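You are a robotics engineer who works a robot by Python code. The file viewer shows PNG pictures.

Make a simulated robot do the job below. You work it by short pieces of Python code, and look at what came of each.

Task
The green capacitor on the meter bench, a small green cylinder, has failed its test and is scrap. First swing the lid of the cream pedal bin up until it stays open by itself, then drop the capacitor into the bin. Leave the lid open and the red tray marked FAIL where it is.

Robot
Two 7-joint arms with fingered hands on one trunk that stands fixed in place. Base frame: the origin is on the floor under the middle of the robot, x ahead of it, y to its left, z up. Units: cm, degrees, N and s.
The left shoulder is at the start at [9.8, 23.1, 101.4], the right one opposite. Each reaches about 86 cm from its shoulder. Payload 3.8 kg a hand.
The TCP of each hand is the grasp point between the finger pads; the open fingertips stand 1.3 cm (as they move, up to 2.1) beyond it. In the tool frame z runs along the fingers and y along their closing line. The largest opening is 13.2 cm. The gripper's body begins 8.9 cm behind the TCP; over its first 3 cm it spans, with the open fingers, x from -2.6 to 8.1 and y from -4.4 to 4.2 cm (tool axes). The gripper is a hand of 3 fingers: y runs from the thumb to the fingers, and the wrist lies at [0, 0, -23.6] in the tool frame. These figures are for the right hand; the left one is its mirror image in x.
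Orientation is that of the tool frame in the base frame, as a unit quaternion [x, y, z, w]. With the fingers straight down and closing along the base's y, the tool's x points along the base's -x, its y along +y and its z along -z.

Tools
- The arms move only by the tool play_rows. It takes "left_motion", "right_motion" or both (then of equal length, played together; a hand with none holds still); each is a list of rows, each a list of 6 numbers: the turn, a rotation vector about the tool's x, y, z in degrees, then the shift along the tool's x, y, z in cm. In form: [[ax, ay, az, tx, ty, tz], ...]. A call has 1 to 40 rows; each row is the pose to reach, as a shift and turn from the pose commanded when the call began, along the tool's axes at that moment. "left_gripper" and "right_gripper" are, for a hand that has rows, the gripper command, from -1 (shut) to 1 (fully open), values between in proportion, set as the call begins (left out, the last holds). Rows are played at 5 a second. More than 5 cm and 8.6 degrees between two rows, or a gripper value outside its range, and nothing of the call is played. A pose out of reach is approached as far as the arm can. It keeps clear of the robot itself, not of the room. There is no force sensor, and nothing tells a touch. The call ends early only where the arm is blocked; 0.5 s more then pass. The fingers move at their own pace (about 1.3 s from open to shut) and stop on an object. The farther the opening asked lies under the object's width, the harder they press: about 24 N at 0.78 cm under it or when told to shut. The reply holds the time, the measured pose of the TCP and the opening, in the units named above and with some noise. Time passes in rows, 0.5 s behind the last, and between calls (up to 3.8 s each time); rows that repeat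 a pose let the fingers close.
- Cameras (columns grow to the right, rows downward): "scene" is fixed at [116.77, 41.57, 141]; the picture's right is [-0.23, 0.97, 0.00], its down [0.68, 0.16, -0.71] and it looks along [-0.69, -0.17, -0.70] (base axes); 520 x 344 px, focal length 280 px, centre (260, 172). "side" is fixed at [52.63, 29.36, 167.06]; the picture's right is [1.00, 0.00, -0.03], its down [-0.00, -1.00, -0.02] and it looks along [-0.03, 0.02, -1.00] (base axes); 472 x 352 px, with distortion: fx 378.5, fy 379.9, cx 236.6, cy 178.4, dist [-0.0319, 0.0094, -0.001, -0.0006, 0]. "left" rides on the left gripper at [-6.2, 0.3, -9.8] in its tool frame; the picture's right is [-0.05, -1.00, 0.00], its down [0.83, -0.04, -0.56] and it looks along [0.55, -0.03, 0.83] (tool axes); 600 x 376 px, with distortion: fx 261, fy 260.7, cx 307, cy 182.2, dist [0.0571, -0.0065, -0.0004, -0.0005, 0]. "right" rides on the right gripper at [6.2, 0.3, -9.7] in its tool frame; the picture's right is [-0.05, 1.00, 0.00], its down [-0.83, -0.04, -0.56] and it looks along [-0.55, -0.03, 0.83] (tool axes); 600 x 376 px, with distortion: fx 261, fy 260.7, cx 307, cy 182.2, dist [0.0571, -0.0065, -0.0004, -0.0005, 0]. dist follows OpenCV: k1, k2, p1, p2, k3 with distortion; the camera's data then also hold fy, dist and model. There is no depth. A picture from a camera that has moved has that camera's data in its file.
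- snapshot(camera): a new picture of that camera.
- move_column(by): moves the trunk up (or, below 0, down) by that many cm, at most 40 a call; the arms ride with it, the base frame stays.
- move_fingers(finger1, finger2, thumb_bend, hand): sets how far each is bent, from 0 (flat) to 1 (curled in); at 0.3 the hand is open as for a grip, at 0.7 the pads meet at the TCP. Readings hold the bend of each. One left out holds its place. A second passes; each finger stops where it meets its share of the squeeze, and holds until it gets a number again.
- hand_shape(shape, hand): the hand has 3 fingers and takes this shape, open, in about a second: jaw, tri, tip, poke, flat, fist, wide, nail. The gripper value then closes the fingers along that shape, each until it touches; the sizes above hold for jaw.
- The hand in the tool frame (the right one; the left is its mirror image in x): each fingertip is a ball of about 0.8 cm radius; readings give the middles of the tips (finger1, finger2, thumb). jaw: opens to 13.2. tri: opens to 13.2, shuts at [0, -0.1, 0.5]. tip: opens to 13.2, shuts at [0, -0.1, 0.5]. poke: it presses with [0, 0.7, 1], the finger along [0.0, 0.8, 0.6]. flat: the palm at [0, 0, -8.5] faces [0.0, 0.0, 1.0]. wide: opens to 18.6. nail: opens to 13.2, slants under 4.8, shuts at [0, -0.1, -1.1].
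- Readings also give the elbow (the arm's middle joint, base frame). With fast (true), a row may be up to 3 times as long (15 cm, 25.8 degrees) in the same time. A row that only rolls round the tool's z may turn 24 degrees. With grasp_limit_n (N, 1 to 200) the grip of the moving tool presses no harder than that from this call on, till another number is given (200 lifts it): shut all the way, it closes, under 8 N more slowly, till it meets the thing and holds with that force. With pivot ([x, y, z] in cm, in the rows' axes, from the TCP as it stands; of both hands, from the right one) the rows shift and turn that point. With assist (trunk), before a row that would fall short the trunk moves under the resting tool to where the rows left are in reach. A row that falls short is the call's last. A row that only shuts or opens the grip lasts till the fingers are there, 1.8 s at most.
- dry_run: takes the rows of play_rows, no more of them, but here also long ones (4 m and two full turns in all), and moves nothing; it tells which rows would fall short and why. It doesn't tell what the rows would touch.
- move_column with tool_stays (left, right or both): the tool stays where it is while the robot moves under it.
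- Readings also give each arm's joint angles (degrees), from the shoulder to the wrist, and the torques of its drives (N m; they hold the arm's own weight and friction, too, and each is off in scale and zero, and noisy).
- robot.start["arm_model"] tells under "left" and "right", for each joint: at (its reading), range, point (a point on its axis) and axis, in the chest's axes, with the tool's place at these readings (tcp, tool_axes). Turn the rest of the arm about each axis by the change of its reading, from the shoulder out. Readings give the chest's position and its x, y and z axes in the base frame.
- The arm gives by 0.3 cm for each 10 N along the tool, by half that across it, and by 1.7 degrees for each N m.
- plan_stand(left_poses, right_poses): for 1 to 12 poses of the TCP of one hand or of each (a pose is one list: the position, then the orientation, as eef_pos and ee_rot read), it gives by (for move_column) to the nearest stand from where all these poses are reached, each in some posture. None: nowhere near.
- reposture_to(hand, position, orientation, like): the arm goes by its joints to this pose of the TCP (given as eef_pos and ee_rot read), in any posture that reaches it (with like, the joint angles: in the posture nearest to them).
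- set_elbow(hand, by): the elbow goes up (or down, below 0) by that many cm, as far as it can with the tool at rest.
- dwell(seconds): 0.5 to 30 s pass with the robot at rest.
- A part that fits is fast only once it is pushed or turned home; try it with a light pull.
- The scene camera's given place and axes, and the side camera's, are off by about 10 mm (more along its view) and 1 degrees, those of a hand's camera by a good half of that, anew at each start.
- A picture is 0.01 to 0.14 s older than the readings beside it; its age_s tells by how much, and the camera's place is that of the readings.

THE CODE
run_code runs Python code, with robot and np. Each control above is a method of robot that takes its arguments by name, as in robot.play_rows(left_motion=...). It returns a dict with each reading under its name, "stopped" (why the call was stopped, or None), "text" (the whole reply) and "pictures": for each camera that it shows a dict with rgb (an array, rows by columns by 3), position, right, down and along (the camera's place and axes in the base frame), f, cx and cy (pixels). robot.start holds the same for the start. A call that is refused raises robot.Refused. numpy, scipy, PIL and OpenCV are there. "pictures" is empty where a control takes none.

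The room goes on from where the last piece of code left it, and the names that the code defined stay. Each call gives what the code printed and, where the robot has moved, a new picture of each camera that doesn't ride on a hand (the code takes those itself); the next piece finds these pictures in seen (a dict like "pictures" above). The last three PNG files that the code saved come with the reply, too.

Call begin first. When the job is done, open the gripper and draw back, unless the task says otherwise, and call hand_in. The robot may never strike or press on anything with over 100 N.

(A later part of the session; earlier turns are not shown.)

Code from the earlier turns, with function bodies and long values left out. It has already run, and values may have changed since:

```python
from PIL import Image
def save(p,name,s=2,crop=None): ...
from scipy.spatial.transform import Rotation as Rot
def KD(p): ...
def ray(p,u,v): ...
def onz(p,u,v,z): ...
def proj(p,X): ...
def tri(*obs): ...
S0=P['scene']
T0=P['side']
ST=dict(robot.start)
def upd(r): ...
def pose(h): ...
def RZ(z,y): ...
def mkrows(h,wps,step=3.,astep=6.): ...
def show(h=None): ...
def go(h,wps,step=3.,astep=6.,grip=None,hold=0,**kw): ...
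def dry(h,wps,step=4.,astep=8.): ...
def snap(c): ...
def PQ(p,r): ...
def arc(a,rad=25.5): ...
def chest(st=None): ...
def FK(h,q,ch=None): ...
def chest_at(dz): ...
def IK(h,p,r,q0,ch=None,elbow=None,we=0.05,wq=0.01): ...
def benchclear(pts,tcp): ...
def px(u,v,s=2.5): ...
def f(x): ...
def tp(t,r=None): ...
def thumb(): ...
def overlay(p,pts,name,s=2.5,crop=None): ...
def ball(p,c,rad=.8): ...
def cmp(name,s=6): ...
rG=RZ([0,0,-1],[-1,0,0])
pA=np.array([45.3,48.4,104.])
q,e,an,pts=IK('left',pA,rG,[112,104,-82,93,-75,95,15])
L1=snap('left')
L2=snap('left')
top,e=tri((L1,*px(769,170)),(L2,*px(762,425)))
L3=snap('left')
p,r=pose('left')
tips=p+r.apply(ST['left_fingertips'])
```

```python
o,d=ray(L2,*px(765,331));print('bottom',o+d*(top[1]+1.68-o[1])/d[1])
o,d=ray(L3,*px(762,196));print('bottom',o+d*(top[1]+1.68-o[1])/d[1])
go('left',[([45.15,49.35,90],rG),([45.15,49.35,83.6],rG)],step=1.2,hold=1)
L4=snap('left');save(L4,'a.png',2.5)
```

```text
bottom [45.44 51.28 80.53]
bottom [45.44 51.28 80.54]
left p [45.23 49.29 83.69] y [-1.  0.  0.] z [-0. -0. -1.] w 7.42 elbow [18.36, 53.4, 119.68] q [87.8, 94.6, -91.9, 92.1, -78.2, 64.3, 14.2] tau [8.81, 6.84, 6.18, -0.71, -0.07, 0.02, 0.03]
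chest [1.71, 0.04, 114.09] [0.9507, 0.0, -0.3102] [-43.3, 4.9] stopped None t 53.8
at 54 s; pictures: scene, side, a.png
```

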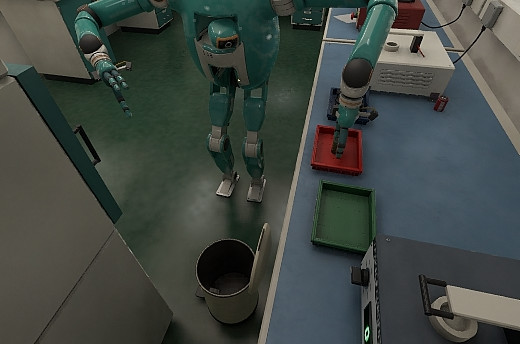

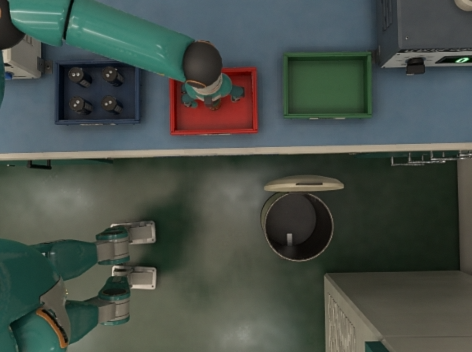

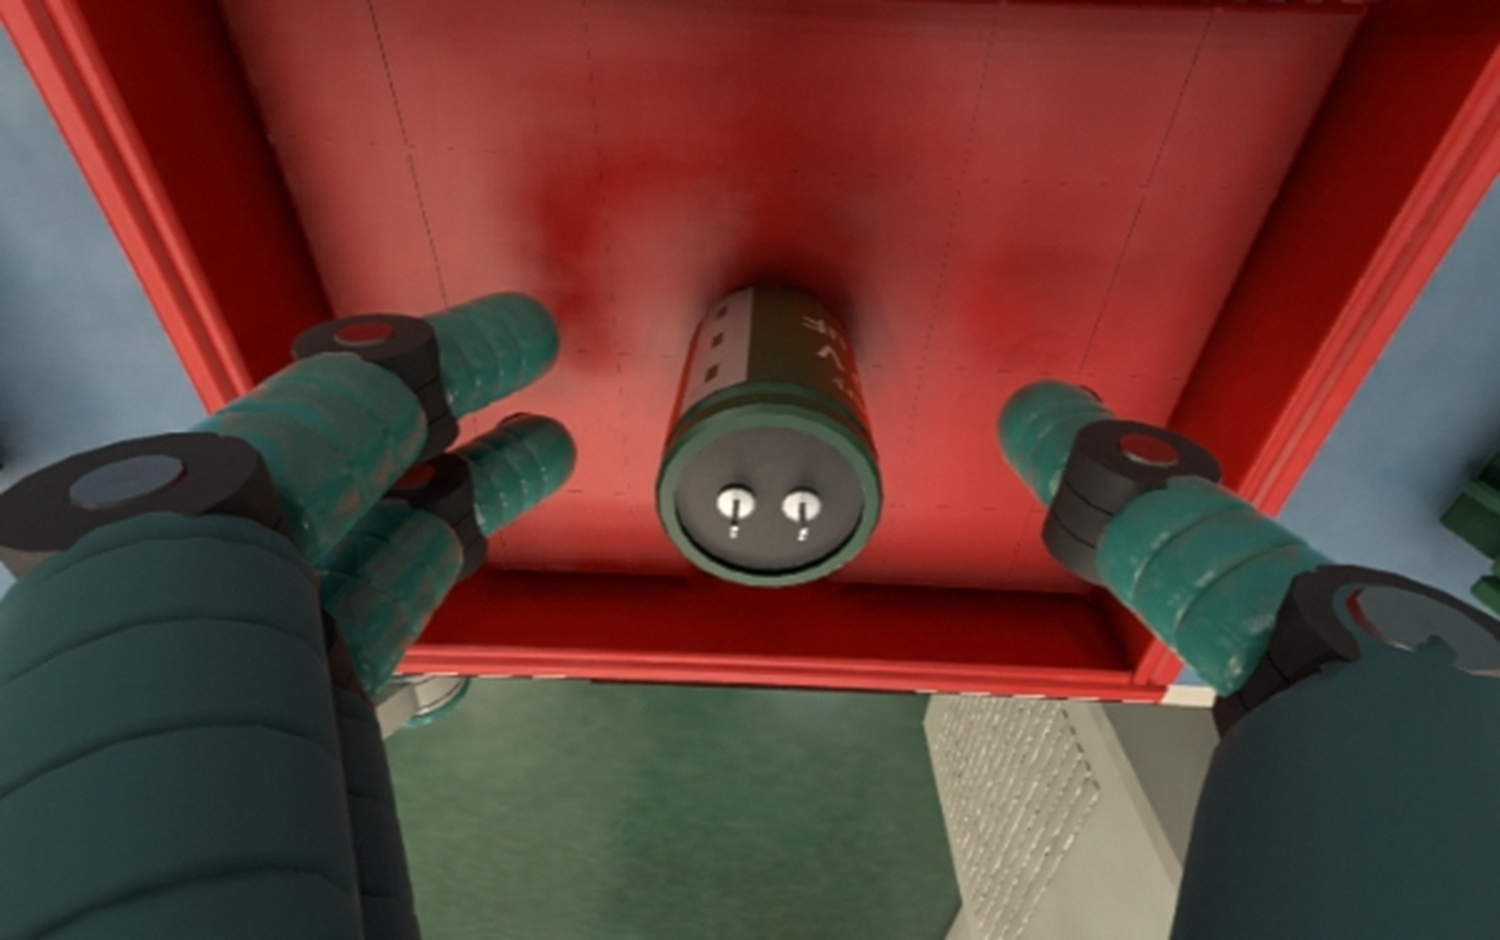

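```python
upd(robot.play_rows(left_motion=[[0,0,0,0,0,0]]*6,left_gripper=-1,grasp_limit_n=14));show('left');print(ST['left_fingertips'])
L5=snap('left');save(L5,'a.png',2)
go('left',[([45.2,49.3,87],rG)],step=.8)
L6=snap('left');save(L6,'b.png',2)
```

```text
left p [45.22 49.29 83.74] y [-1.  0. -0.] z [-0. -0. -1.] w 2.91 elbow [18.35, 53.33, 119.72] q [87.9, 94.6, -91.9, 92.2, -78.1, 64.4, 14.2] tau [8.9, 6.32, 6.25, -1.1, -0.02, 0.11, -0.03]
chest [1.71, 0.04, 114.09] [0.9507, 0.0, -0.3102] [-43.3, 4.9] stopped None t 56.8
[[-1.19, 1.79, 0.51], [1.2, 2.22, 0.53], [-0.03, -2.41, 0.37]]
left p [45.1  49.23 87.  ] y [-1.   -0.01  0.  ] z [-0.    0.01 -1.  ] w 2.83 elbow [17.2, 53.62, 120.82] q [90.5, 96.8, -89.8, 93.6, -78.1, 69.2, 15.1] tau [9.05, 6.22, 6.76, -1.18, 0.04, 0.13, -0.05]
chest [1.71, 0.04, 114.09] [0.9507, 0.0, -0.3102] [-43.3, 4.9] stopped None t 58.2
at 58 s; pictures: scene, side, a.png, b.png
```

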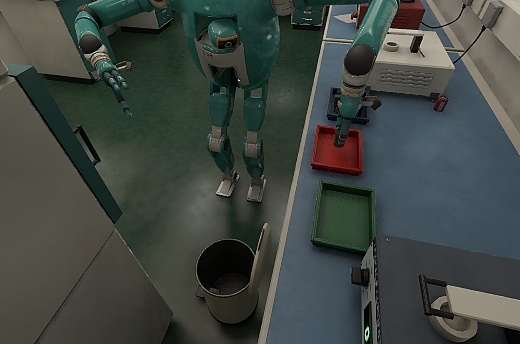

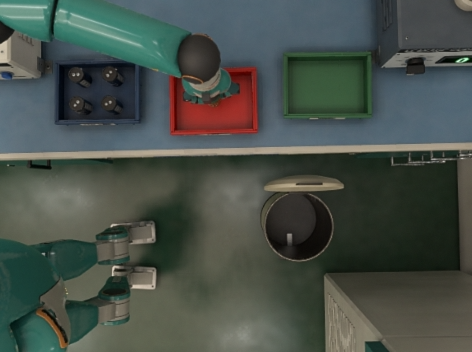

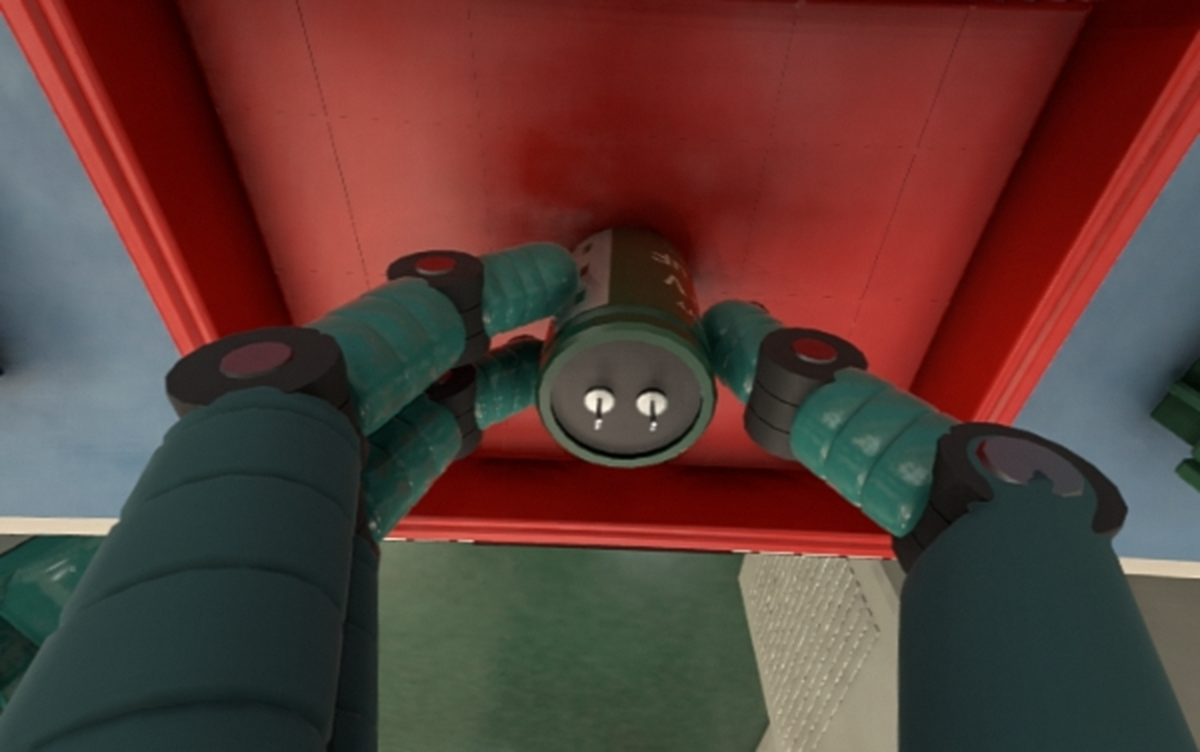

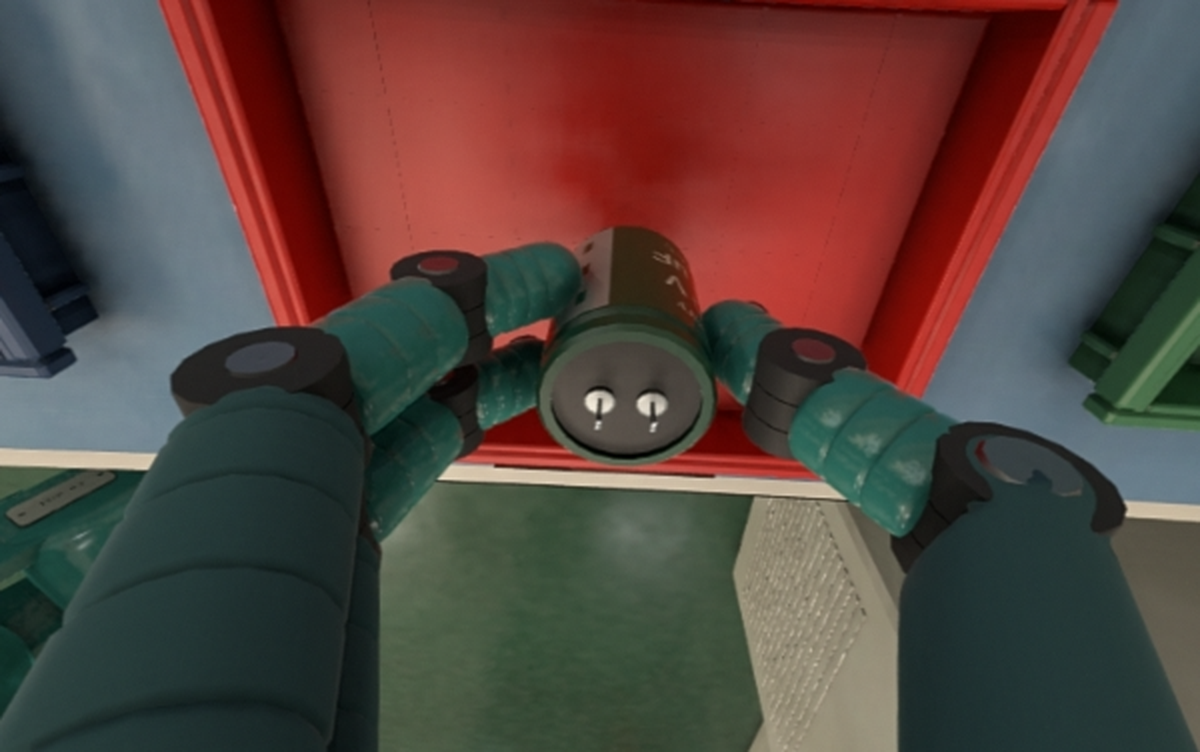

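```python
go('left',[([45.2,49.3,94],rG)],step=2)
def chest_at(dz):
    D=[-19,-8,1,14.5];x=np.interp(dz,D,[10.52,7.15,5.56,1.71]);z=np.interp(dz,D,[80.2,91.9,100.56,114.09]);a=np.interp(dz,D,[44.3,37.5,32.2,18.1])
    return np.array([x,0,z]),Rot.from_rotvec([0,np.radians(a),0]).as_matrix()
rD=RZ([.6,-.05,-.8],[0,1,0])
q=np.array(ST['left_joint angles'],float)
for dz,p,r in[(14,[52,30,92],RZ([.2,0,-1],[-.7,.7,0])),(14,[60,15,82],rD),(14,[64,14,66],rD),(8,[66,14,60],rD),(1,[68,14,52],rD),(-5,[69.5,14,45],rD),(-10,[69.5,14,40],rD),(-13,[69.5,14,37],rD)]:
    q,e,an,pts=IK('left',np.array(p,float),r,q,chest_at(dz));print(dz,p,q.round(),round(e,1),round(an,1),'el',pts[3],'wr',pts[5],benchclear(pts,np.array(p)))
dry('left',[([52,30,92],RZ([.2,0,-1],[-.7,.7,0])),([60,15,82],rD),([64,14,66],rD)])
```

```text
left p [45.38 49.48 94.05] y [-1.  0. -0.] z [ 0.  0. -1.] w 2.83 elbow [16.08, 53.49, 122.49] q [95.6, 99.9, -84.6, 93.2, -75.8, 79.5, 13.5] tau [8.65, 4.63, 6.91, -1.46, 0.05, 0.17, -0.05]
chest [1.72, 0.04, 114.09] [0.9507, 0.0, -0.3102] [-43.3, 4.9] stopped None t 59.4
14 [52, 30, 92] [100.  82. -82. 107. -90.  72.   3.] 0.0 0.0 el [ 25.13  49.37 120.14] wr [ 47.36  30.   115.18] [23.5, 23.4, 5.2]
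14 [60, 15, 82] [  93.   57.  -90.  105. -138.   58.   -3.] 0.0 0.0 el [ 33.59  41.01 112.2 ] wr [ 45.84  16.19 100.9 ] [18.2, 16.3, 14.5]
14 [64, 14, 66] [  80.   39.  -93.   74. -149.   42.   -2.] 0.0 0.0 el [ 34.31  34.36 101.81] wr [49.82 15.19 84.89] [9.1, 8.9, 14.5]
8 [66, 14, 60] [  86.   41.  -91.   74. -148.   43.   -4.] 0.0 0.0 el [36.   34.48 95.36] wr [51.83 15.18 78.88] [3.5, 4.0, 14.3]
1 [68, 14, 52] [  91.   43.  -89.   73. -149.   43.   -5.] 0.0 0.0 el [37.72 34.4  87.17] wr [53.83 15.18 70.88] [0.1, -0.1, 14.3]
-5 [69.5, 14, 45] [  93.   42.  -88.   70. -149.   41.   -6.] 0.0 0.0 el [38.65 33.72 80.38] wr [55.33 15.18 63.88] [-4.2, -3.7, 14.3]
-10 [69.5, 14, 40] [  95.   45.  -87.   74. -151.   43.   -5.] 0.0 0.0 el [39.38 34.61 75.08] wr [55.34 15.18 58.88] [-5.1, -4.6, 14.3]
-13 [69.5, 14, 37] [  96.   47.  -87.   77. -153.   45.   -4.] 0.0 0.0 el [40.   35.32 71.8 ] wr [55.34 15.18 55.88] [-5.8, -5.3, 14.3]
18 every row is in reach
left fingertips at the last pose, as now bent (base frame): [[65.2, 15.6, 66.3], [63.3, 16.0, 64.8], [64.0, 11.5, 65.9]]
at 59 s; pictures: scene, side
```

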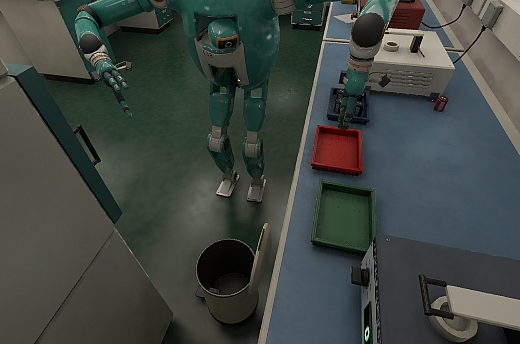

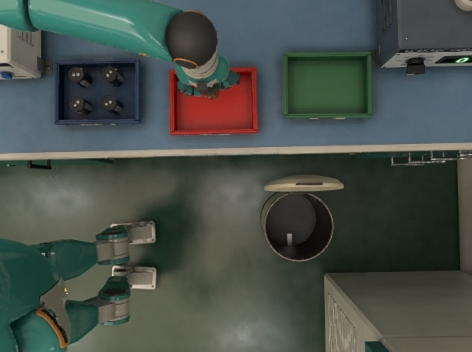

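```python
rD=RZ([.55,-.08,-.83],[0,1,0])
go('left',[([52,30,94],RZ([.2,0,-1],[-.7,.7,0])),([60,14,84],rD)],step=2.2,astep=5)
go('left',[([66,13,70],rD)],step=2.2,astep=5)
L7=snap('left');save(L7,'a.png',2)
```

```text
left p [59.81 13.79 83.89] y [ 0.04  1.   -0.07] z [ 0.56 -0.08 -0.83] w 2.79 elbow [34.07, 40.47, 114.49] q [98.4, 58.0, -92.5, 105.0, -129.7, 55.6, -4.9] tau [14.69, 4.99, 7.46, 0.34, -0.48, 0.02, 0.03]
chest [1.89, -0.08, 113.66] [0.947, 0.0, -0.3211] [-43.3, 4.9] stopped None t 64.2
left p [65.87 13.11 70.22] y [ 0.05  1.   -0.07] z [ 0.55 -0.08 -0.83] w 2.78 elbow [35.96, 33.67, 105.51] q [86.9, 40.5, -94.9, 73.2, -133.5, 40.2, -11.3] tau [16.05, 5.19, 5.87, 0.51, -0.27, -0.03, -0.07]
chest [1.84, -0.05, 113.84] [0.9482, 0.0, -0.3175] [-43.3, 4.9] stopped None t 66.2
at 66 s; pictures: scene, side, a.png
```

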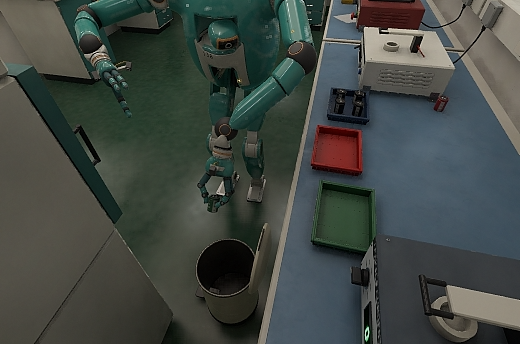

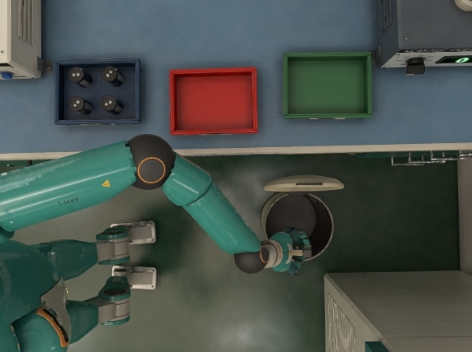

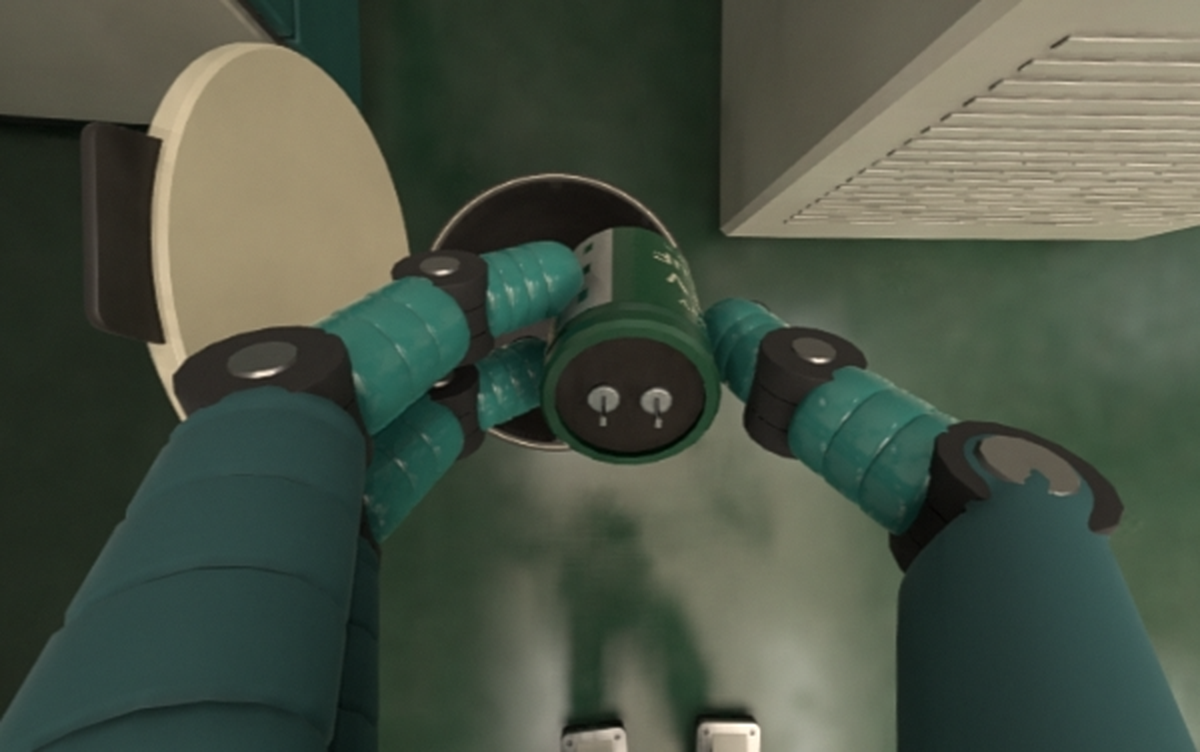

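```python
r=upd(robot.set_elbow(hand='left',by=-18));show('left');print(r['text'][-300:])
p,rr,pts=FK('left',ST['left_joint angles']);print(pts)
```

```text
left p [65.8  13.25 70.09] y [ 0.05  1.   -0.07] z [ 0.55 -0.08 -0.83] w 2.84 elbow [26.59, 29.46, 89.3] q [53.8, 20.3, -25.4, 72.5, -162.2, 65.0, -57.2] tau [13.74, 3.31, 3.47, 5.8, -0.31, -0.59, 0.02]
chest [1.94, -0.1, 113.69] [0.9476, 0.0, -0.3196] [-43.3, 4.9] stopped None t 68.3
.0, -16.3, 121.7, 88.5, -30.5, -17.0]
right_joint torques: [10.78, 15.36, 8.87, 1.58, 0.15, 0.98, 0.02]
right_elbow: [13.06, -54.45, 104.51]
trunk travel left (down, up): [-43.3, 4.9]
chest position: [1.94, -0.1, 113.69]
chest axes: [[0.9476, 0.0, -0.3196], [0.0, 1.0, 0.0001], [0.3196, 0.0, 0.9476]]
[[  3.84  17.29 113.05]
 [  5.65  23.94 113.29]
 [ 11.34  26.13 105.78]
 [ 26.7   29.4   89.29]
 [ 35.79  25.6   87.76]
 [ 52.9   14.99  89.82]
 [ 55.93  14.54  85.25]]
at 68 s; pictures: scene, side
```

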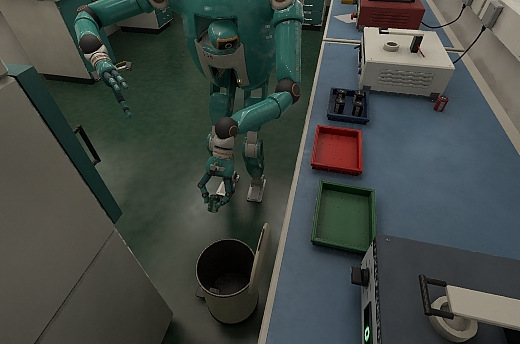

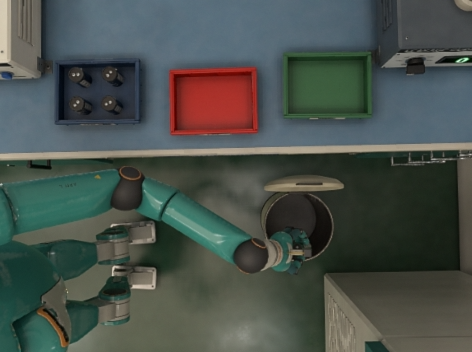

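```python
go('left',[([69,13,65],rD)],step=1.5,astep=5)
def st():
    p,rr,pts=FK('left',ST['left_joint angles']);print('clear',benchclear(pts,p),'sh',pts[1])
st()
if ST['left_elbow'][1]<29.6:
    r=upd(robot.move_column(by=-6));show('left');st();print(r['text'][-120:])
```

```text
left p [69.17 12.92 65.  ] y [ 0.04  1.   -0.07] z [ 0.55 -0.08 -0.83] w 2.81 elbow [29.96, 27.0, 92.06] q [62.1, 18.8, -35.1, 49.7, -155.8, 48.7, -56.0] tau [15.05, 2.81, 3.63, 4.75, -0.12, -0.56, -0.06]
chest [1.9, 0.02, 113.66] [0.9484, 0.0, -0.3172] [-43.3, 4.9] stopped None t 69.7
clear [7.9, 8.4, 15.0] sh [  5.83  23.99 113.44]
left p [69.24 12.96 58.99] y [ 0.04  1.   -0.07] z [ 0.55 -0.08 -0.83] w 2.82 elbow [33.02, 31.61, 86.99] q [71.7, 31.2, -52.8, 61.8, -149.0, 49.4, -39.9] tau [14.52, 3.88, 5.08, 3.32, -0.3, -0.49, -0.07]
chest [4.07, -0.08, 107.37] [0.8923, 0.0, -0.4515] [-37.3, 10.9] stopped None t 71.0
clear [1.4, 1.9, 14.7] sh [  8.18  23.8  106.79]
10.9]
chest position: [4.07, -0.08, 107.37]
chest axes: [[0.8923, 0.0, -0.4515], [0.0, 1.0, 0.0], [0.4515, 0.0, 0.8923]]
at 71 s; pictures: scene, side
```

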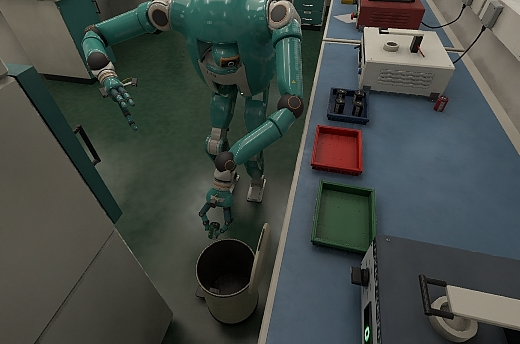

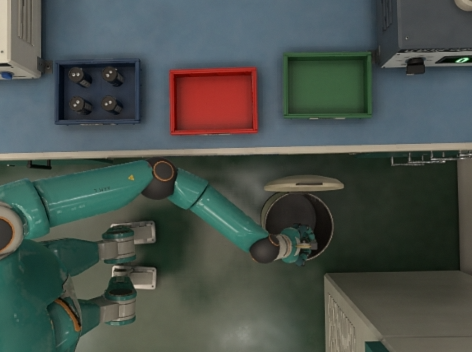

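```python
go('left',[([69.3,13,53],rD)],step=1.2,astep=5);st()
r=upd(robot.set_elbow(hand='left',by=-6));show('left');st()
```

```text
left p [69.04 12.91 53.07] y [ 0.05  1.   -0.06] z [ 0.55 -0.08 -0.83] w 2.91 elbow [32.24, 27.53, 85.67] q [71.8, 24.1, -54.7, 45.8, -149.3, 38.9, -42.7] tau [14.52, 3.99, 4.01, 3.57, -0.32, -0.34, 0.03]
chest [4.08, -0.08, 107.37] [0.8922, 0.0, -0.4516] [-37.3, 10.9] stopped None t 72.3
clear [3.2, 3.7, 14.9] sh [  8.2   23.8  106.79]
left p [68.99 12.97 53.05] y [ 0.05  1.   -0.06] z [ 0.55 -0.08 -0.83] w 2.85 elbow [30.77, 25.87, 83.38] q [66.3, 18.4, -34.0, 46.0, -159.9, 43.0, -55.0] tau [14.57, 3.41, 2.76, 5.05, -0.27, -0.55, 0.02]
chest [4.25, -0.07, 107.21] [0.8915, 0.0, -0.4531] [-37.3, 10.9] stopped None t 73.4
clear [3.7, 4.2, 14.9] sh [  8.22  23.86 106.5 ]
at 73 s; pictures: scene, side
```

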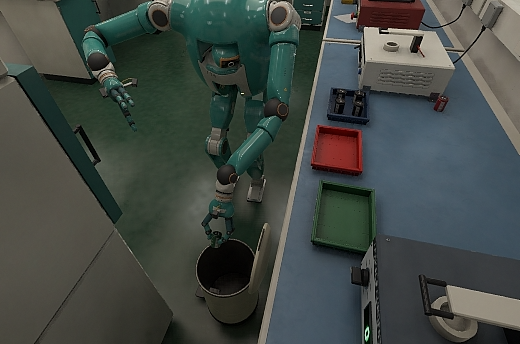

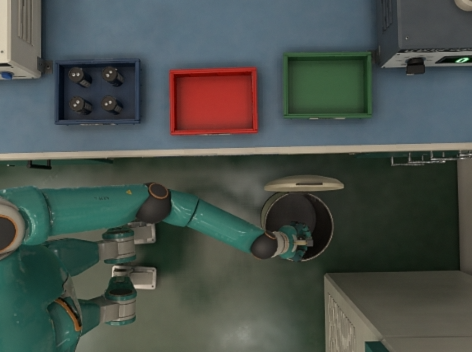

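```python
for k in range(3):
    r=upd(robot.move_column(by=-3));show('left');st()
    if ST['left_elbow'][1]>30 or ST['stopped']: break
    p,_=pose('left')
    go('left',[([69.3,13.5,p[2]-2.2],rD)],step=1.1);st()
    if ST['left_elbow'][1]>28 or ST['stopped']: break
L8=snap('left');save(L8,'a.png',2)
```

```text
left p [69.27 13.03 50.04] y [ 0.04  1.   -0.06] z [ 0.55 -0.07 -0.83] w 2.84 elbow [33.15, 28.83, 82.49] q [73.6, 26.4, -55.3, 49.4, -150.4, 40.4, -40.4] tau [14.75, 3.37, 4.44, 3.11, -0.19, -0.48, -0.06]
chest [4.92, -0.02, 104.05] [0.869, 0.0, -0.4949] [-34.3, 13.9] stopped None t 74.4
clear [0.9, 1.4, 14.9] sh [  9.05  23.84 103.31]
left p [69.25 13.39 47.69] y [ 0.05  1.   -0.07] z [ 0.55 -0.08 -0.83] w 2.76 elbow [32.73, 27.27, 82.15] q [73.8, 23.7, -55.7, 41.5, -148.1, 34.4, -44.0] tau [15.15, 3.46, 3.59, 3.05, -0.29, -0.44, 0.02]
chest [4.92, -0.01, 104.05] [0.869, 0.0, -0.4948] [-34.3, 13.9] stopped None t 75.5
clear [2.3, 2.8, 14.1] sh [  9.05  23.85 103.31]
left p [69.25 13.34 44.75] y [ 0.05  1.   -0.07] z [ 0.54 -0.09 -0.83] w 2.76 elbow [33.91, 28.01, 79.84] q [77.2, 26.7, -62.8, 44.2, -145.4, 34.1, -38.7] tau [14.35, 3.57, 4.05, 2.24, -0.17, -0.47, -0.07]
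chest [5.2, 0.01, 101.41] [0.8505, 0.0, -0.526] [-31.3, 16.9] stopped None t 76.5
clear [1.3, 1.8, 14.0] sh [  9.39  23.83 100.6 ]
left p [69.32 13.48 42.68] y [ 0.04  1.   -0.06] z [ 0.56 -0.07 -0.83] w 2.76 elbow [33.75, 25.71, 79.05] q [77.4, 22.2, -63.2, 34.8, -145.6, 28.7, -39.6] tau [14.88, 2.87, 2.91, 2.08, -0.16, -0.47, 0.01]
chest [5.2, 0.01, 101.4] [0.8505, 0.0, -0.526] [-31.3, 16.9] stopped None t 77.7
clear [3.8, 4.3, 14.1] sh [  9.39  23.83 100.6 ]
left p [69.34 13.42 39.62] y [ 0.04  1.   -0.07] z [ 0.56 -0.08 -0.83] w 2.76 elbow [34.02, 25.81, 76.62] q [79.5, 23.2, -67.1, 35.3, -144.7, 28.0, -36.6] tau [14.26, 3.07, 3.29, 1.72, -0.22, -0.46, -0.02]
chest [5.67, -0.02, 98.75] [0.8349, 0.0, -0.5505] [-28.3, 19.9] stopped None t 78.8
clear [3.7, 4.2, 14.2] sh [ 9.89 23.78 97.88]
left p [69.24 13.73 37.39] y [ 0.04  1.   -0.07] z [ 0.56 -0.08 -0.83] w 2.76 elbow [34.18, 22.16, 76.19] q [80.8, 17.0, -68.5, 21.5, -136.3, 20.9, -45.0] tau [15.1, 3.04, 2.28, 1.21, -0.21, -0.43, 0.03]
chest [5.91, -0.08, 98.59] [0.8336, 0.0, -0.5523] [-28.3, 19.9] stopped None t 79.7
clear [6.9, 7.8, 14.2] sh [10.16 23.7  97.74]
at 80 s; pictures: scene, side, a.png
```

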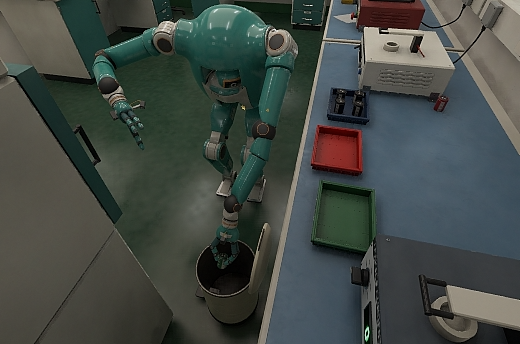

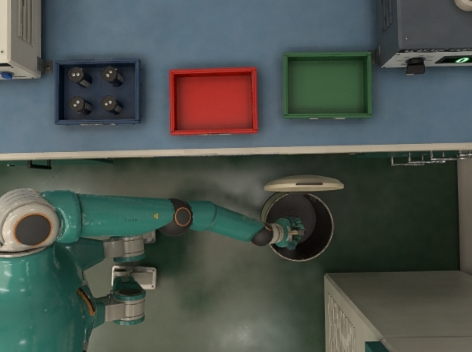

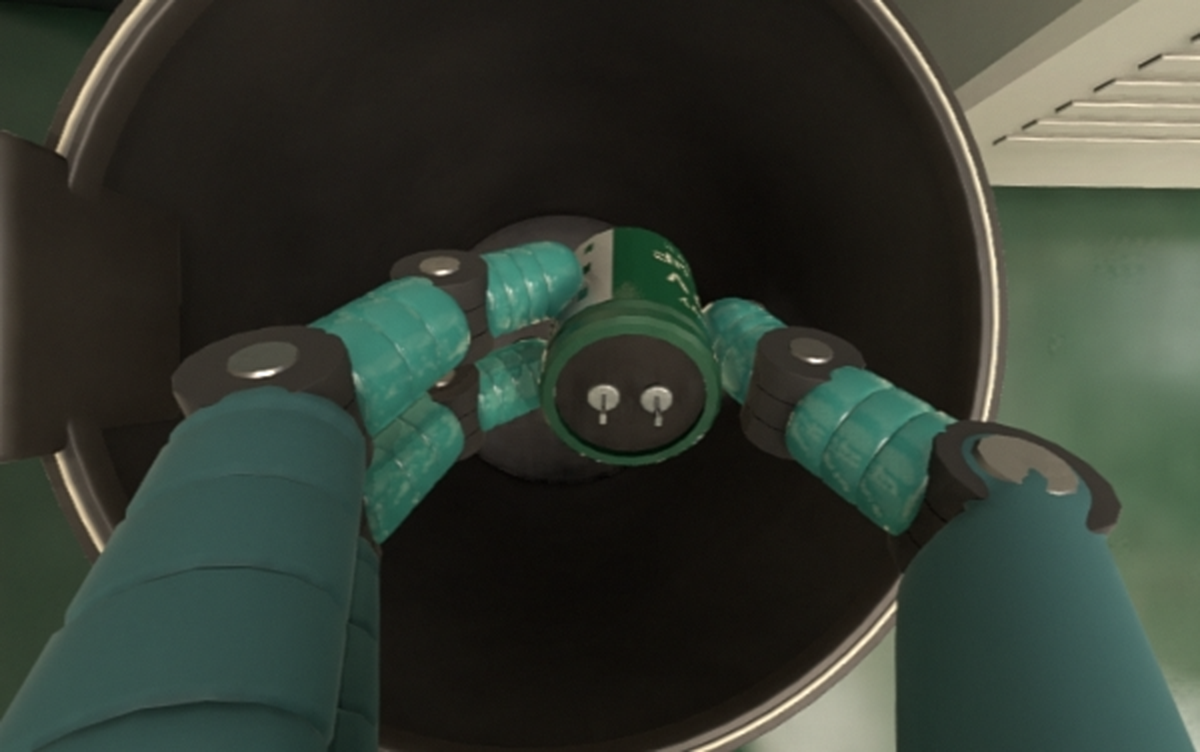

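```python
r=upd(robot.move_column(by=-5));show('left');st()
upd(robot.play_rows(left_motion=[[0,0,0,0,0,0]]*8,left_gripper=0.15));show('left')
upd(robot.dwell(seconds=1.5))
L9=snap('left');save(L9,'a.png',2)
```

```text
left p [69.16 13.74 32.54] y [ 0.04  1.   -0.07] z [ 0.55 -0.08 -0.83] w 2.76 elbow [35.02, 24.36, 71.44] q [83.2, 21.4, -74.7, 28.6, -138.8, 22.6, -35.5] tau [14.26, 3.01, 2.72, 0.85, -0.09, -0.44, -0.07]
chest [6.66, -0.05, 93.93] [0.8064, 0.0, -0.5914] [-23.3, 24.9] stopped None t 80.9
clear [5.3, 5.8, 14.0] sh [10.92 23.71 92.94]
left p [69.12 13.55 32.4 ] y [ 0.04  1.   -0.07] z [ 0.55 -0.08 -0.83] w 7.59 elbow [35.02, 24.36, 71.44] q [83.1, 21.4, -74.7, 28.5, -138.7, 22.5, -35.6] tau [14.17, 3.07, 2.65, 1.0, -0.14, -0.29, -0.03]
chest [6.67, -0.05, 93.92] [0.8064, 0.0, -0.5914] [-23.3, 24.9] stopped None t 83.7
at 85 s; pictures: scene, side, a.png
```

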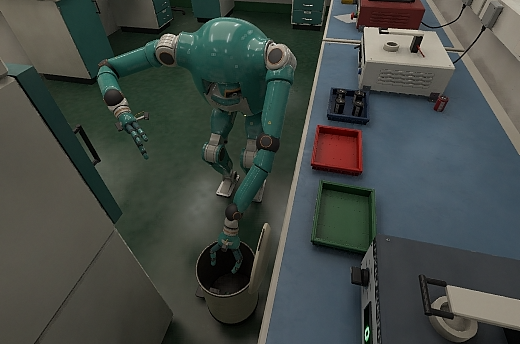

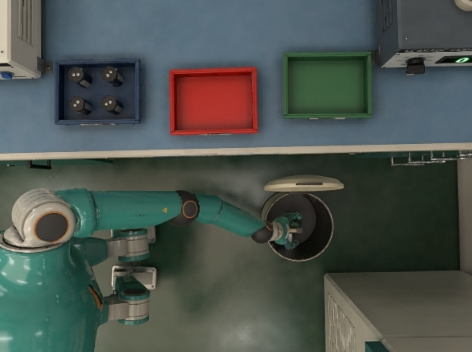

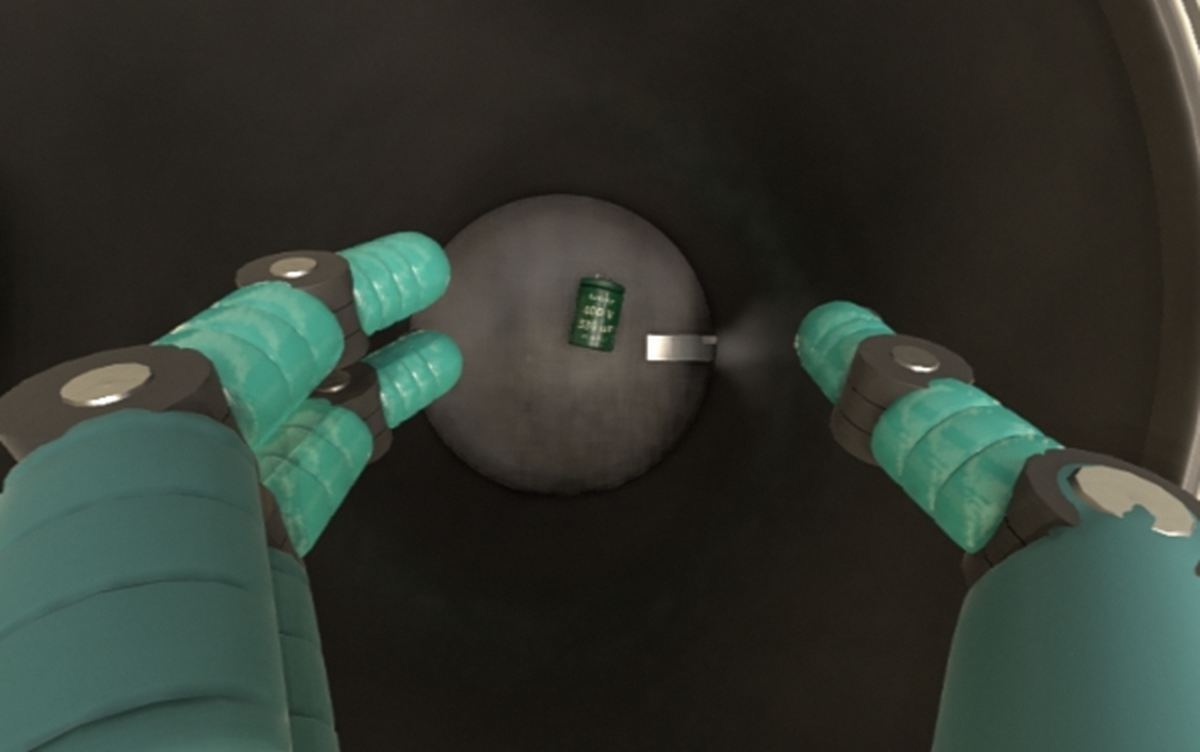

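```python
r=upd(robot.move_column(by=8));show('left');st()
go('left',[([68,13,43],rD)],step=1.2);st()
r=upd(robot.move_column(by=6));show('left');st()
go('left',[([66,12,51],rD)],step=1.2);st()
r=upd(robot.move_column(by=6));show('left');st()
```

```text
left p [69.24 13.73 40.41] y [ 0.04  1.   -0.07] z [ 0.56 -0.08 -0.83] w 7.59 elbow [33.73, 19.32, 79.63] q [82.3, 11.7, -79.0, 9.7, -112.1, 16.5, -59.2] tau [15.11, 2.73, 0.92, 0.11, -0.13, -0.33, 0.02]
chest [5.25, -0.01, 101.27] [0.8503, -0.0003, -0.5263] [-31.3, 16.9] stopped None t 86.8
clear [9.7, 10.9, 14.0] sh [  9.56  23.76 100.58]
left p [68.01 13.03 43.13] y [ 0.05  1.   -0.06] z [ 0.55 -0.08 -0.83] w 7.6 elbow [37.21, 26.45, 83.71] q [89.3, 26.7, -103.5, 43.1, -135.1, 23.1, -9.3] tau [14.65, 3.58, 3.69, -0.99, -0.18, 0.0, -0.02]
chest [5.32, 0.02, 101.37] [0.8508, 0.0001, -0.5254] [-31.3, 16.9] stopped None t 88.3
clear [3.5, 4.0, 14.6] sh [  9.77  23.72 100.89]
left p [67.91 12.89 49.1 ] y [ 0.05  1.   -0.06] z [ 0.54 -0.08 -0.83] w 7.6 elbow [34.35, 25.74, 87.38] q [79.3, 22.6, -84.9, 35.9, -134.6, 25.5, -28.9] tau [14.92, 3.74, 3.32, 0.75, -0.23, -0.14, 0.01]
chest [4.21, -0.01, 107.15] [0.8908, -0.0001, -0.4545] [-37.3, 10.9] stopped None t 89.6
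clear [5.8, 6.3, 14.8] sh [  8.5   23.79 106.74]
left p [66.   12.16 50.89] y [ 0.04  1.   -0.06] z [ 0.55 -0.07 -0.83] w 7.6 elbow [34.69, 29.19, 88.44] q [78.8, 29.0, -83.7, 51.9, -145.6, 33.7, -16.8] tau [14.45, 3.61, 4.51, 0.74, -0.17, -0.21, -0.07]
chest [4.2, -0.02, 107.15] [0.8908, 0.0, -0.4543] [-37.3, 10.9] stopped None t 90.6
clear [3.7, 4.1, 15.7] sh [  8.48  23.78 106.73]
left p [65.9  12.03 57.02] y [ 0.04  1.   -0.06] z [ 0.55 -0.08 -0.83] w 7.6 elbow [31.64, 25.63, 94.08] q [69.8, 19.4, -76.8, 36.7, -139.7, 29.2, -31.8] tau [14.59, 3.1, 3.52, 1.47, -0.25, -0.19, 0.02]
chest [1.93, 0.05, 113.74] [0.9475, 0.0, -0.3198] [-43.3, 4.9] stopped None t 91.9
clear [10.1, 10.0, 15.7] sh [  6.04  23.95 113.7 ]
at 92 s; pictures: scene, side
```

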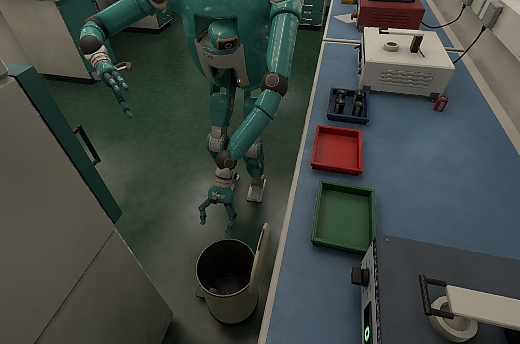

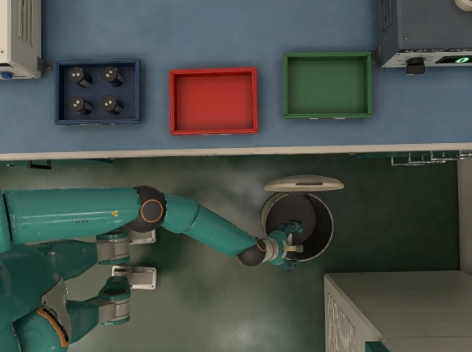

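```python
go('left',[([64,12,72],rD),([55,14,90],rD)],step=2.5);st()
upd(robot.play_rows(left_motion=[[0,0,0,0,0,0]]*4,left_gripper=1))
upd(robot.dwell(seconds=5));show()
T1=snap('side');S1=snap('scene');L10=snap('left')
Image.fromarray(np.hstack([S0['rgb'][:,170:470],S1['rgb'][:,170:470]])).resize((1500,860),Image.LANCZOS).save('a.png')
Image.fromarray(np.hstack([T0['rgb'][30:290,130:390],T1['rgb'][30:290,130:390]])).resize((1560,780),Image.LANCZOS).save('b.png')
save(L10,'c.png',2)
```

```text
left p [54.91 13.92 90.08] y [ 0.04  1.   -0.07] z [ 0.56 -0.08 -0.83] w 7.6 elbow [31.41, 43.85, 110.54] q [83.5, 61.5, -64.2, 118.9, -129.3, 76.7, -12.0] tau [12.96, 4.72, 7.12, 0.64, -0.39, -0.07, -0.06]
chest [1.93, 0.04, 113.7] [0.9472, 0.0, -0.3206] [-43.3, 4.9] stopped None t 95.6
clear [16.4, 16.8, 17.4] sh [  6.3   23.8  114.05]
left p [54.93 13.89 90.06] y [ 0.04  1.   -0.07] z [ 0.56 -0.08 -0.83] w 13.18 elbow [31.41, 43.85, 110.54] q [83.5, 61.4, -64.2, 118.8, -129.3, 76.7, -12.1] tau [12.56, 5.0, 7.15, 1.02, -0.48, -0.09, -0.03]
right p [ 49.99 -20.03  92.89] y [0.3  0.37 0.88] z [ 0.55  0.69 -0.48] w 13.19 elbow [12.83, -53.17, 100.57] q [25.4, 68.5, -9.1, 121.5, 85.4, -38.9, -17.7] tau [10.42, 14.36, 8.67, 1.82, 0.13, 0.94, 0.04]
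chest [1.93, 0.04, 113.7] [0.9472, 0.0, -0.3206] [-43.3, 4.9] stopped None t 102.2
at 102 s; pictures: scene, side, a.png, b.png, c.png
```

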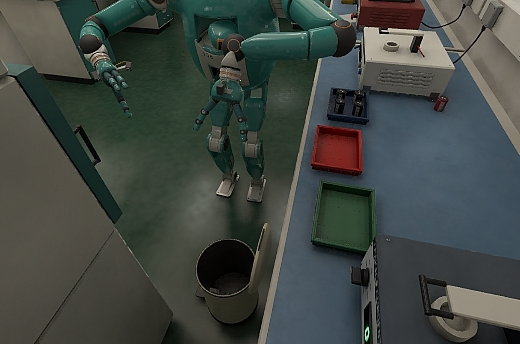

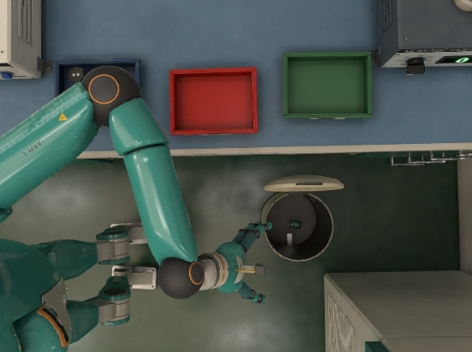

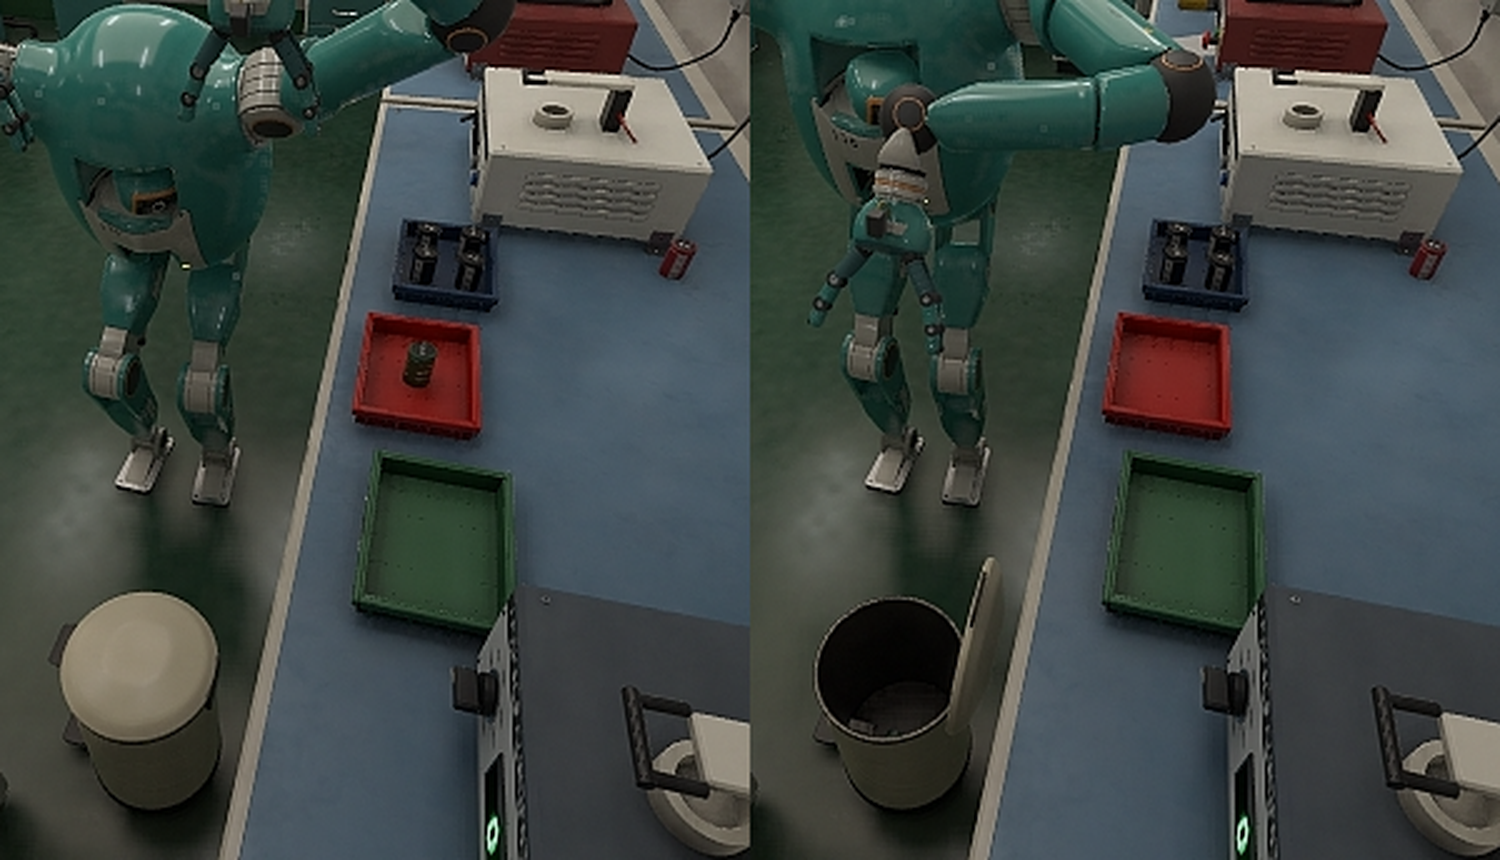

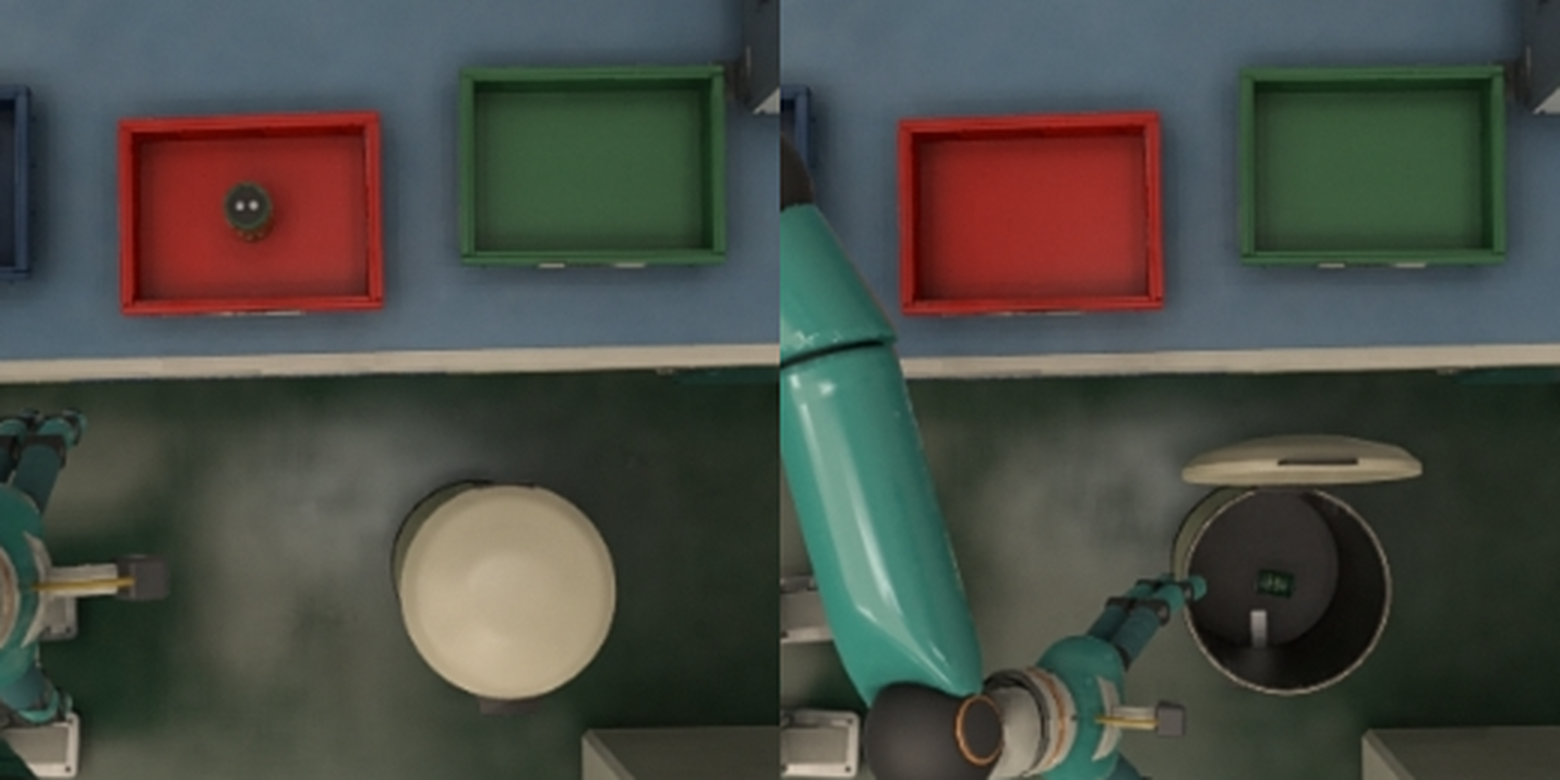

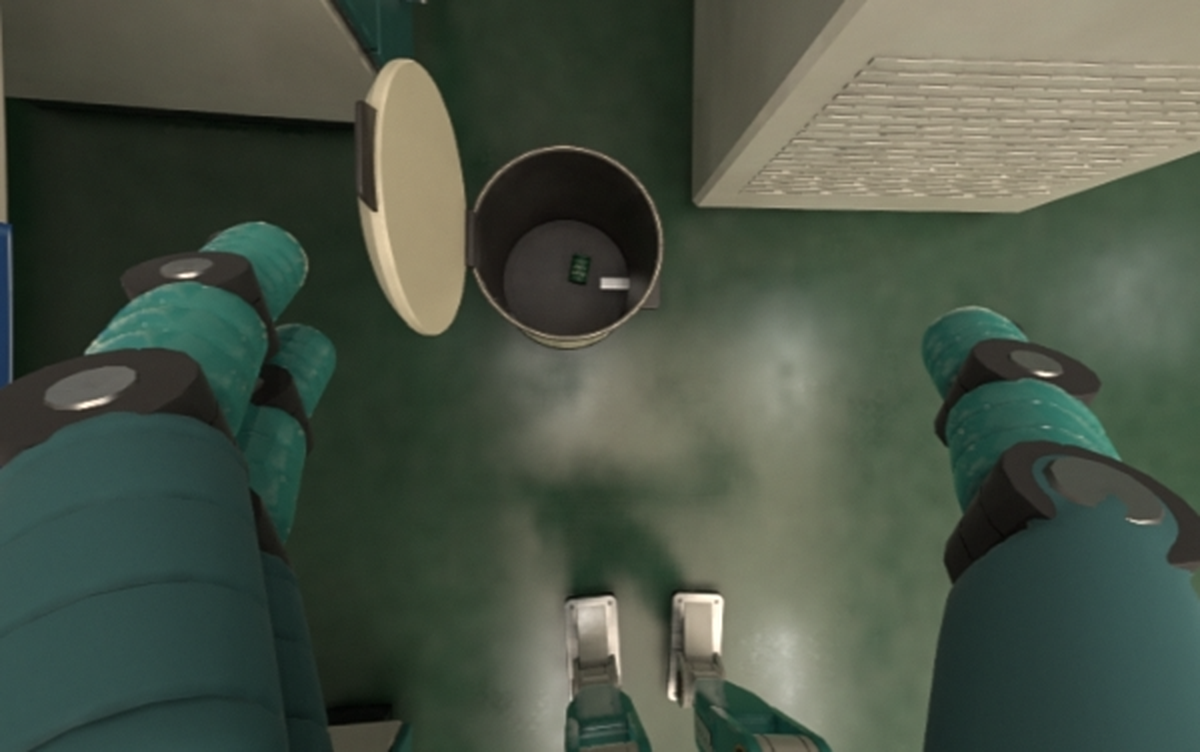

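Request:
hand_in()

```text
Handed in.
```

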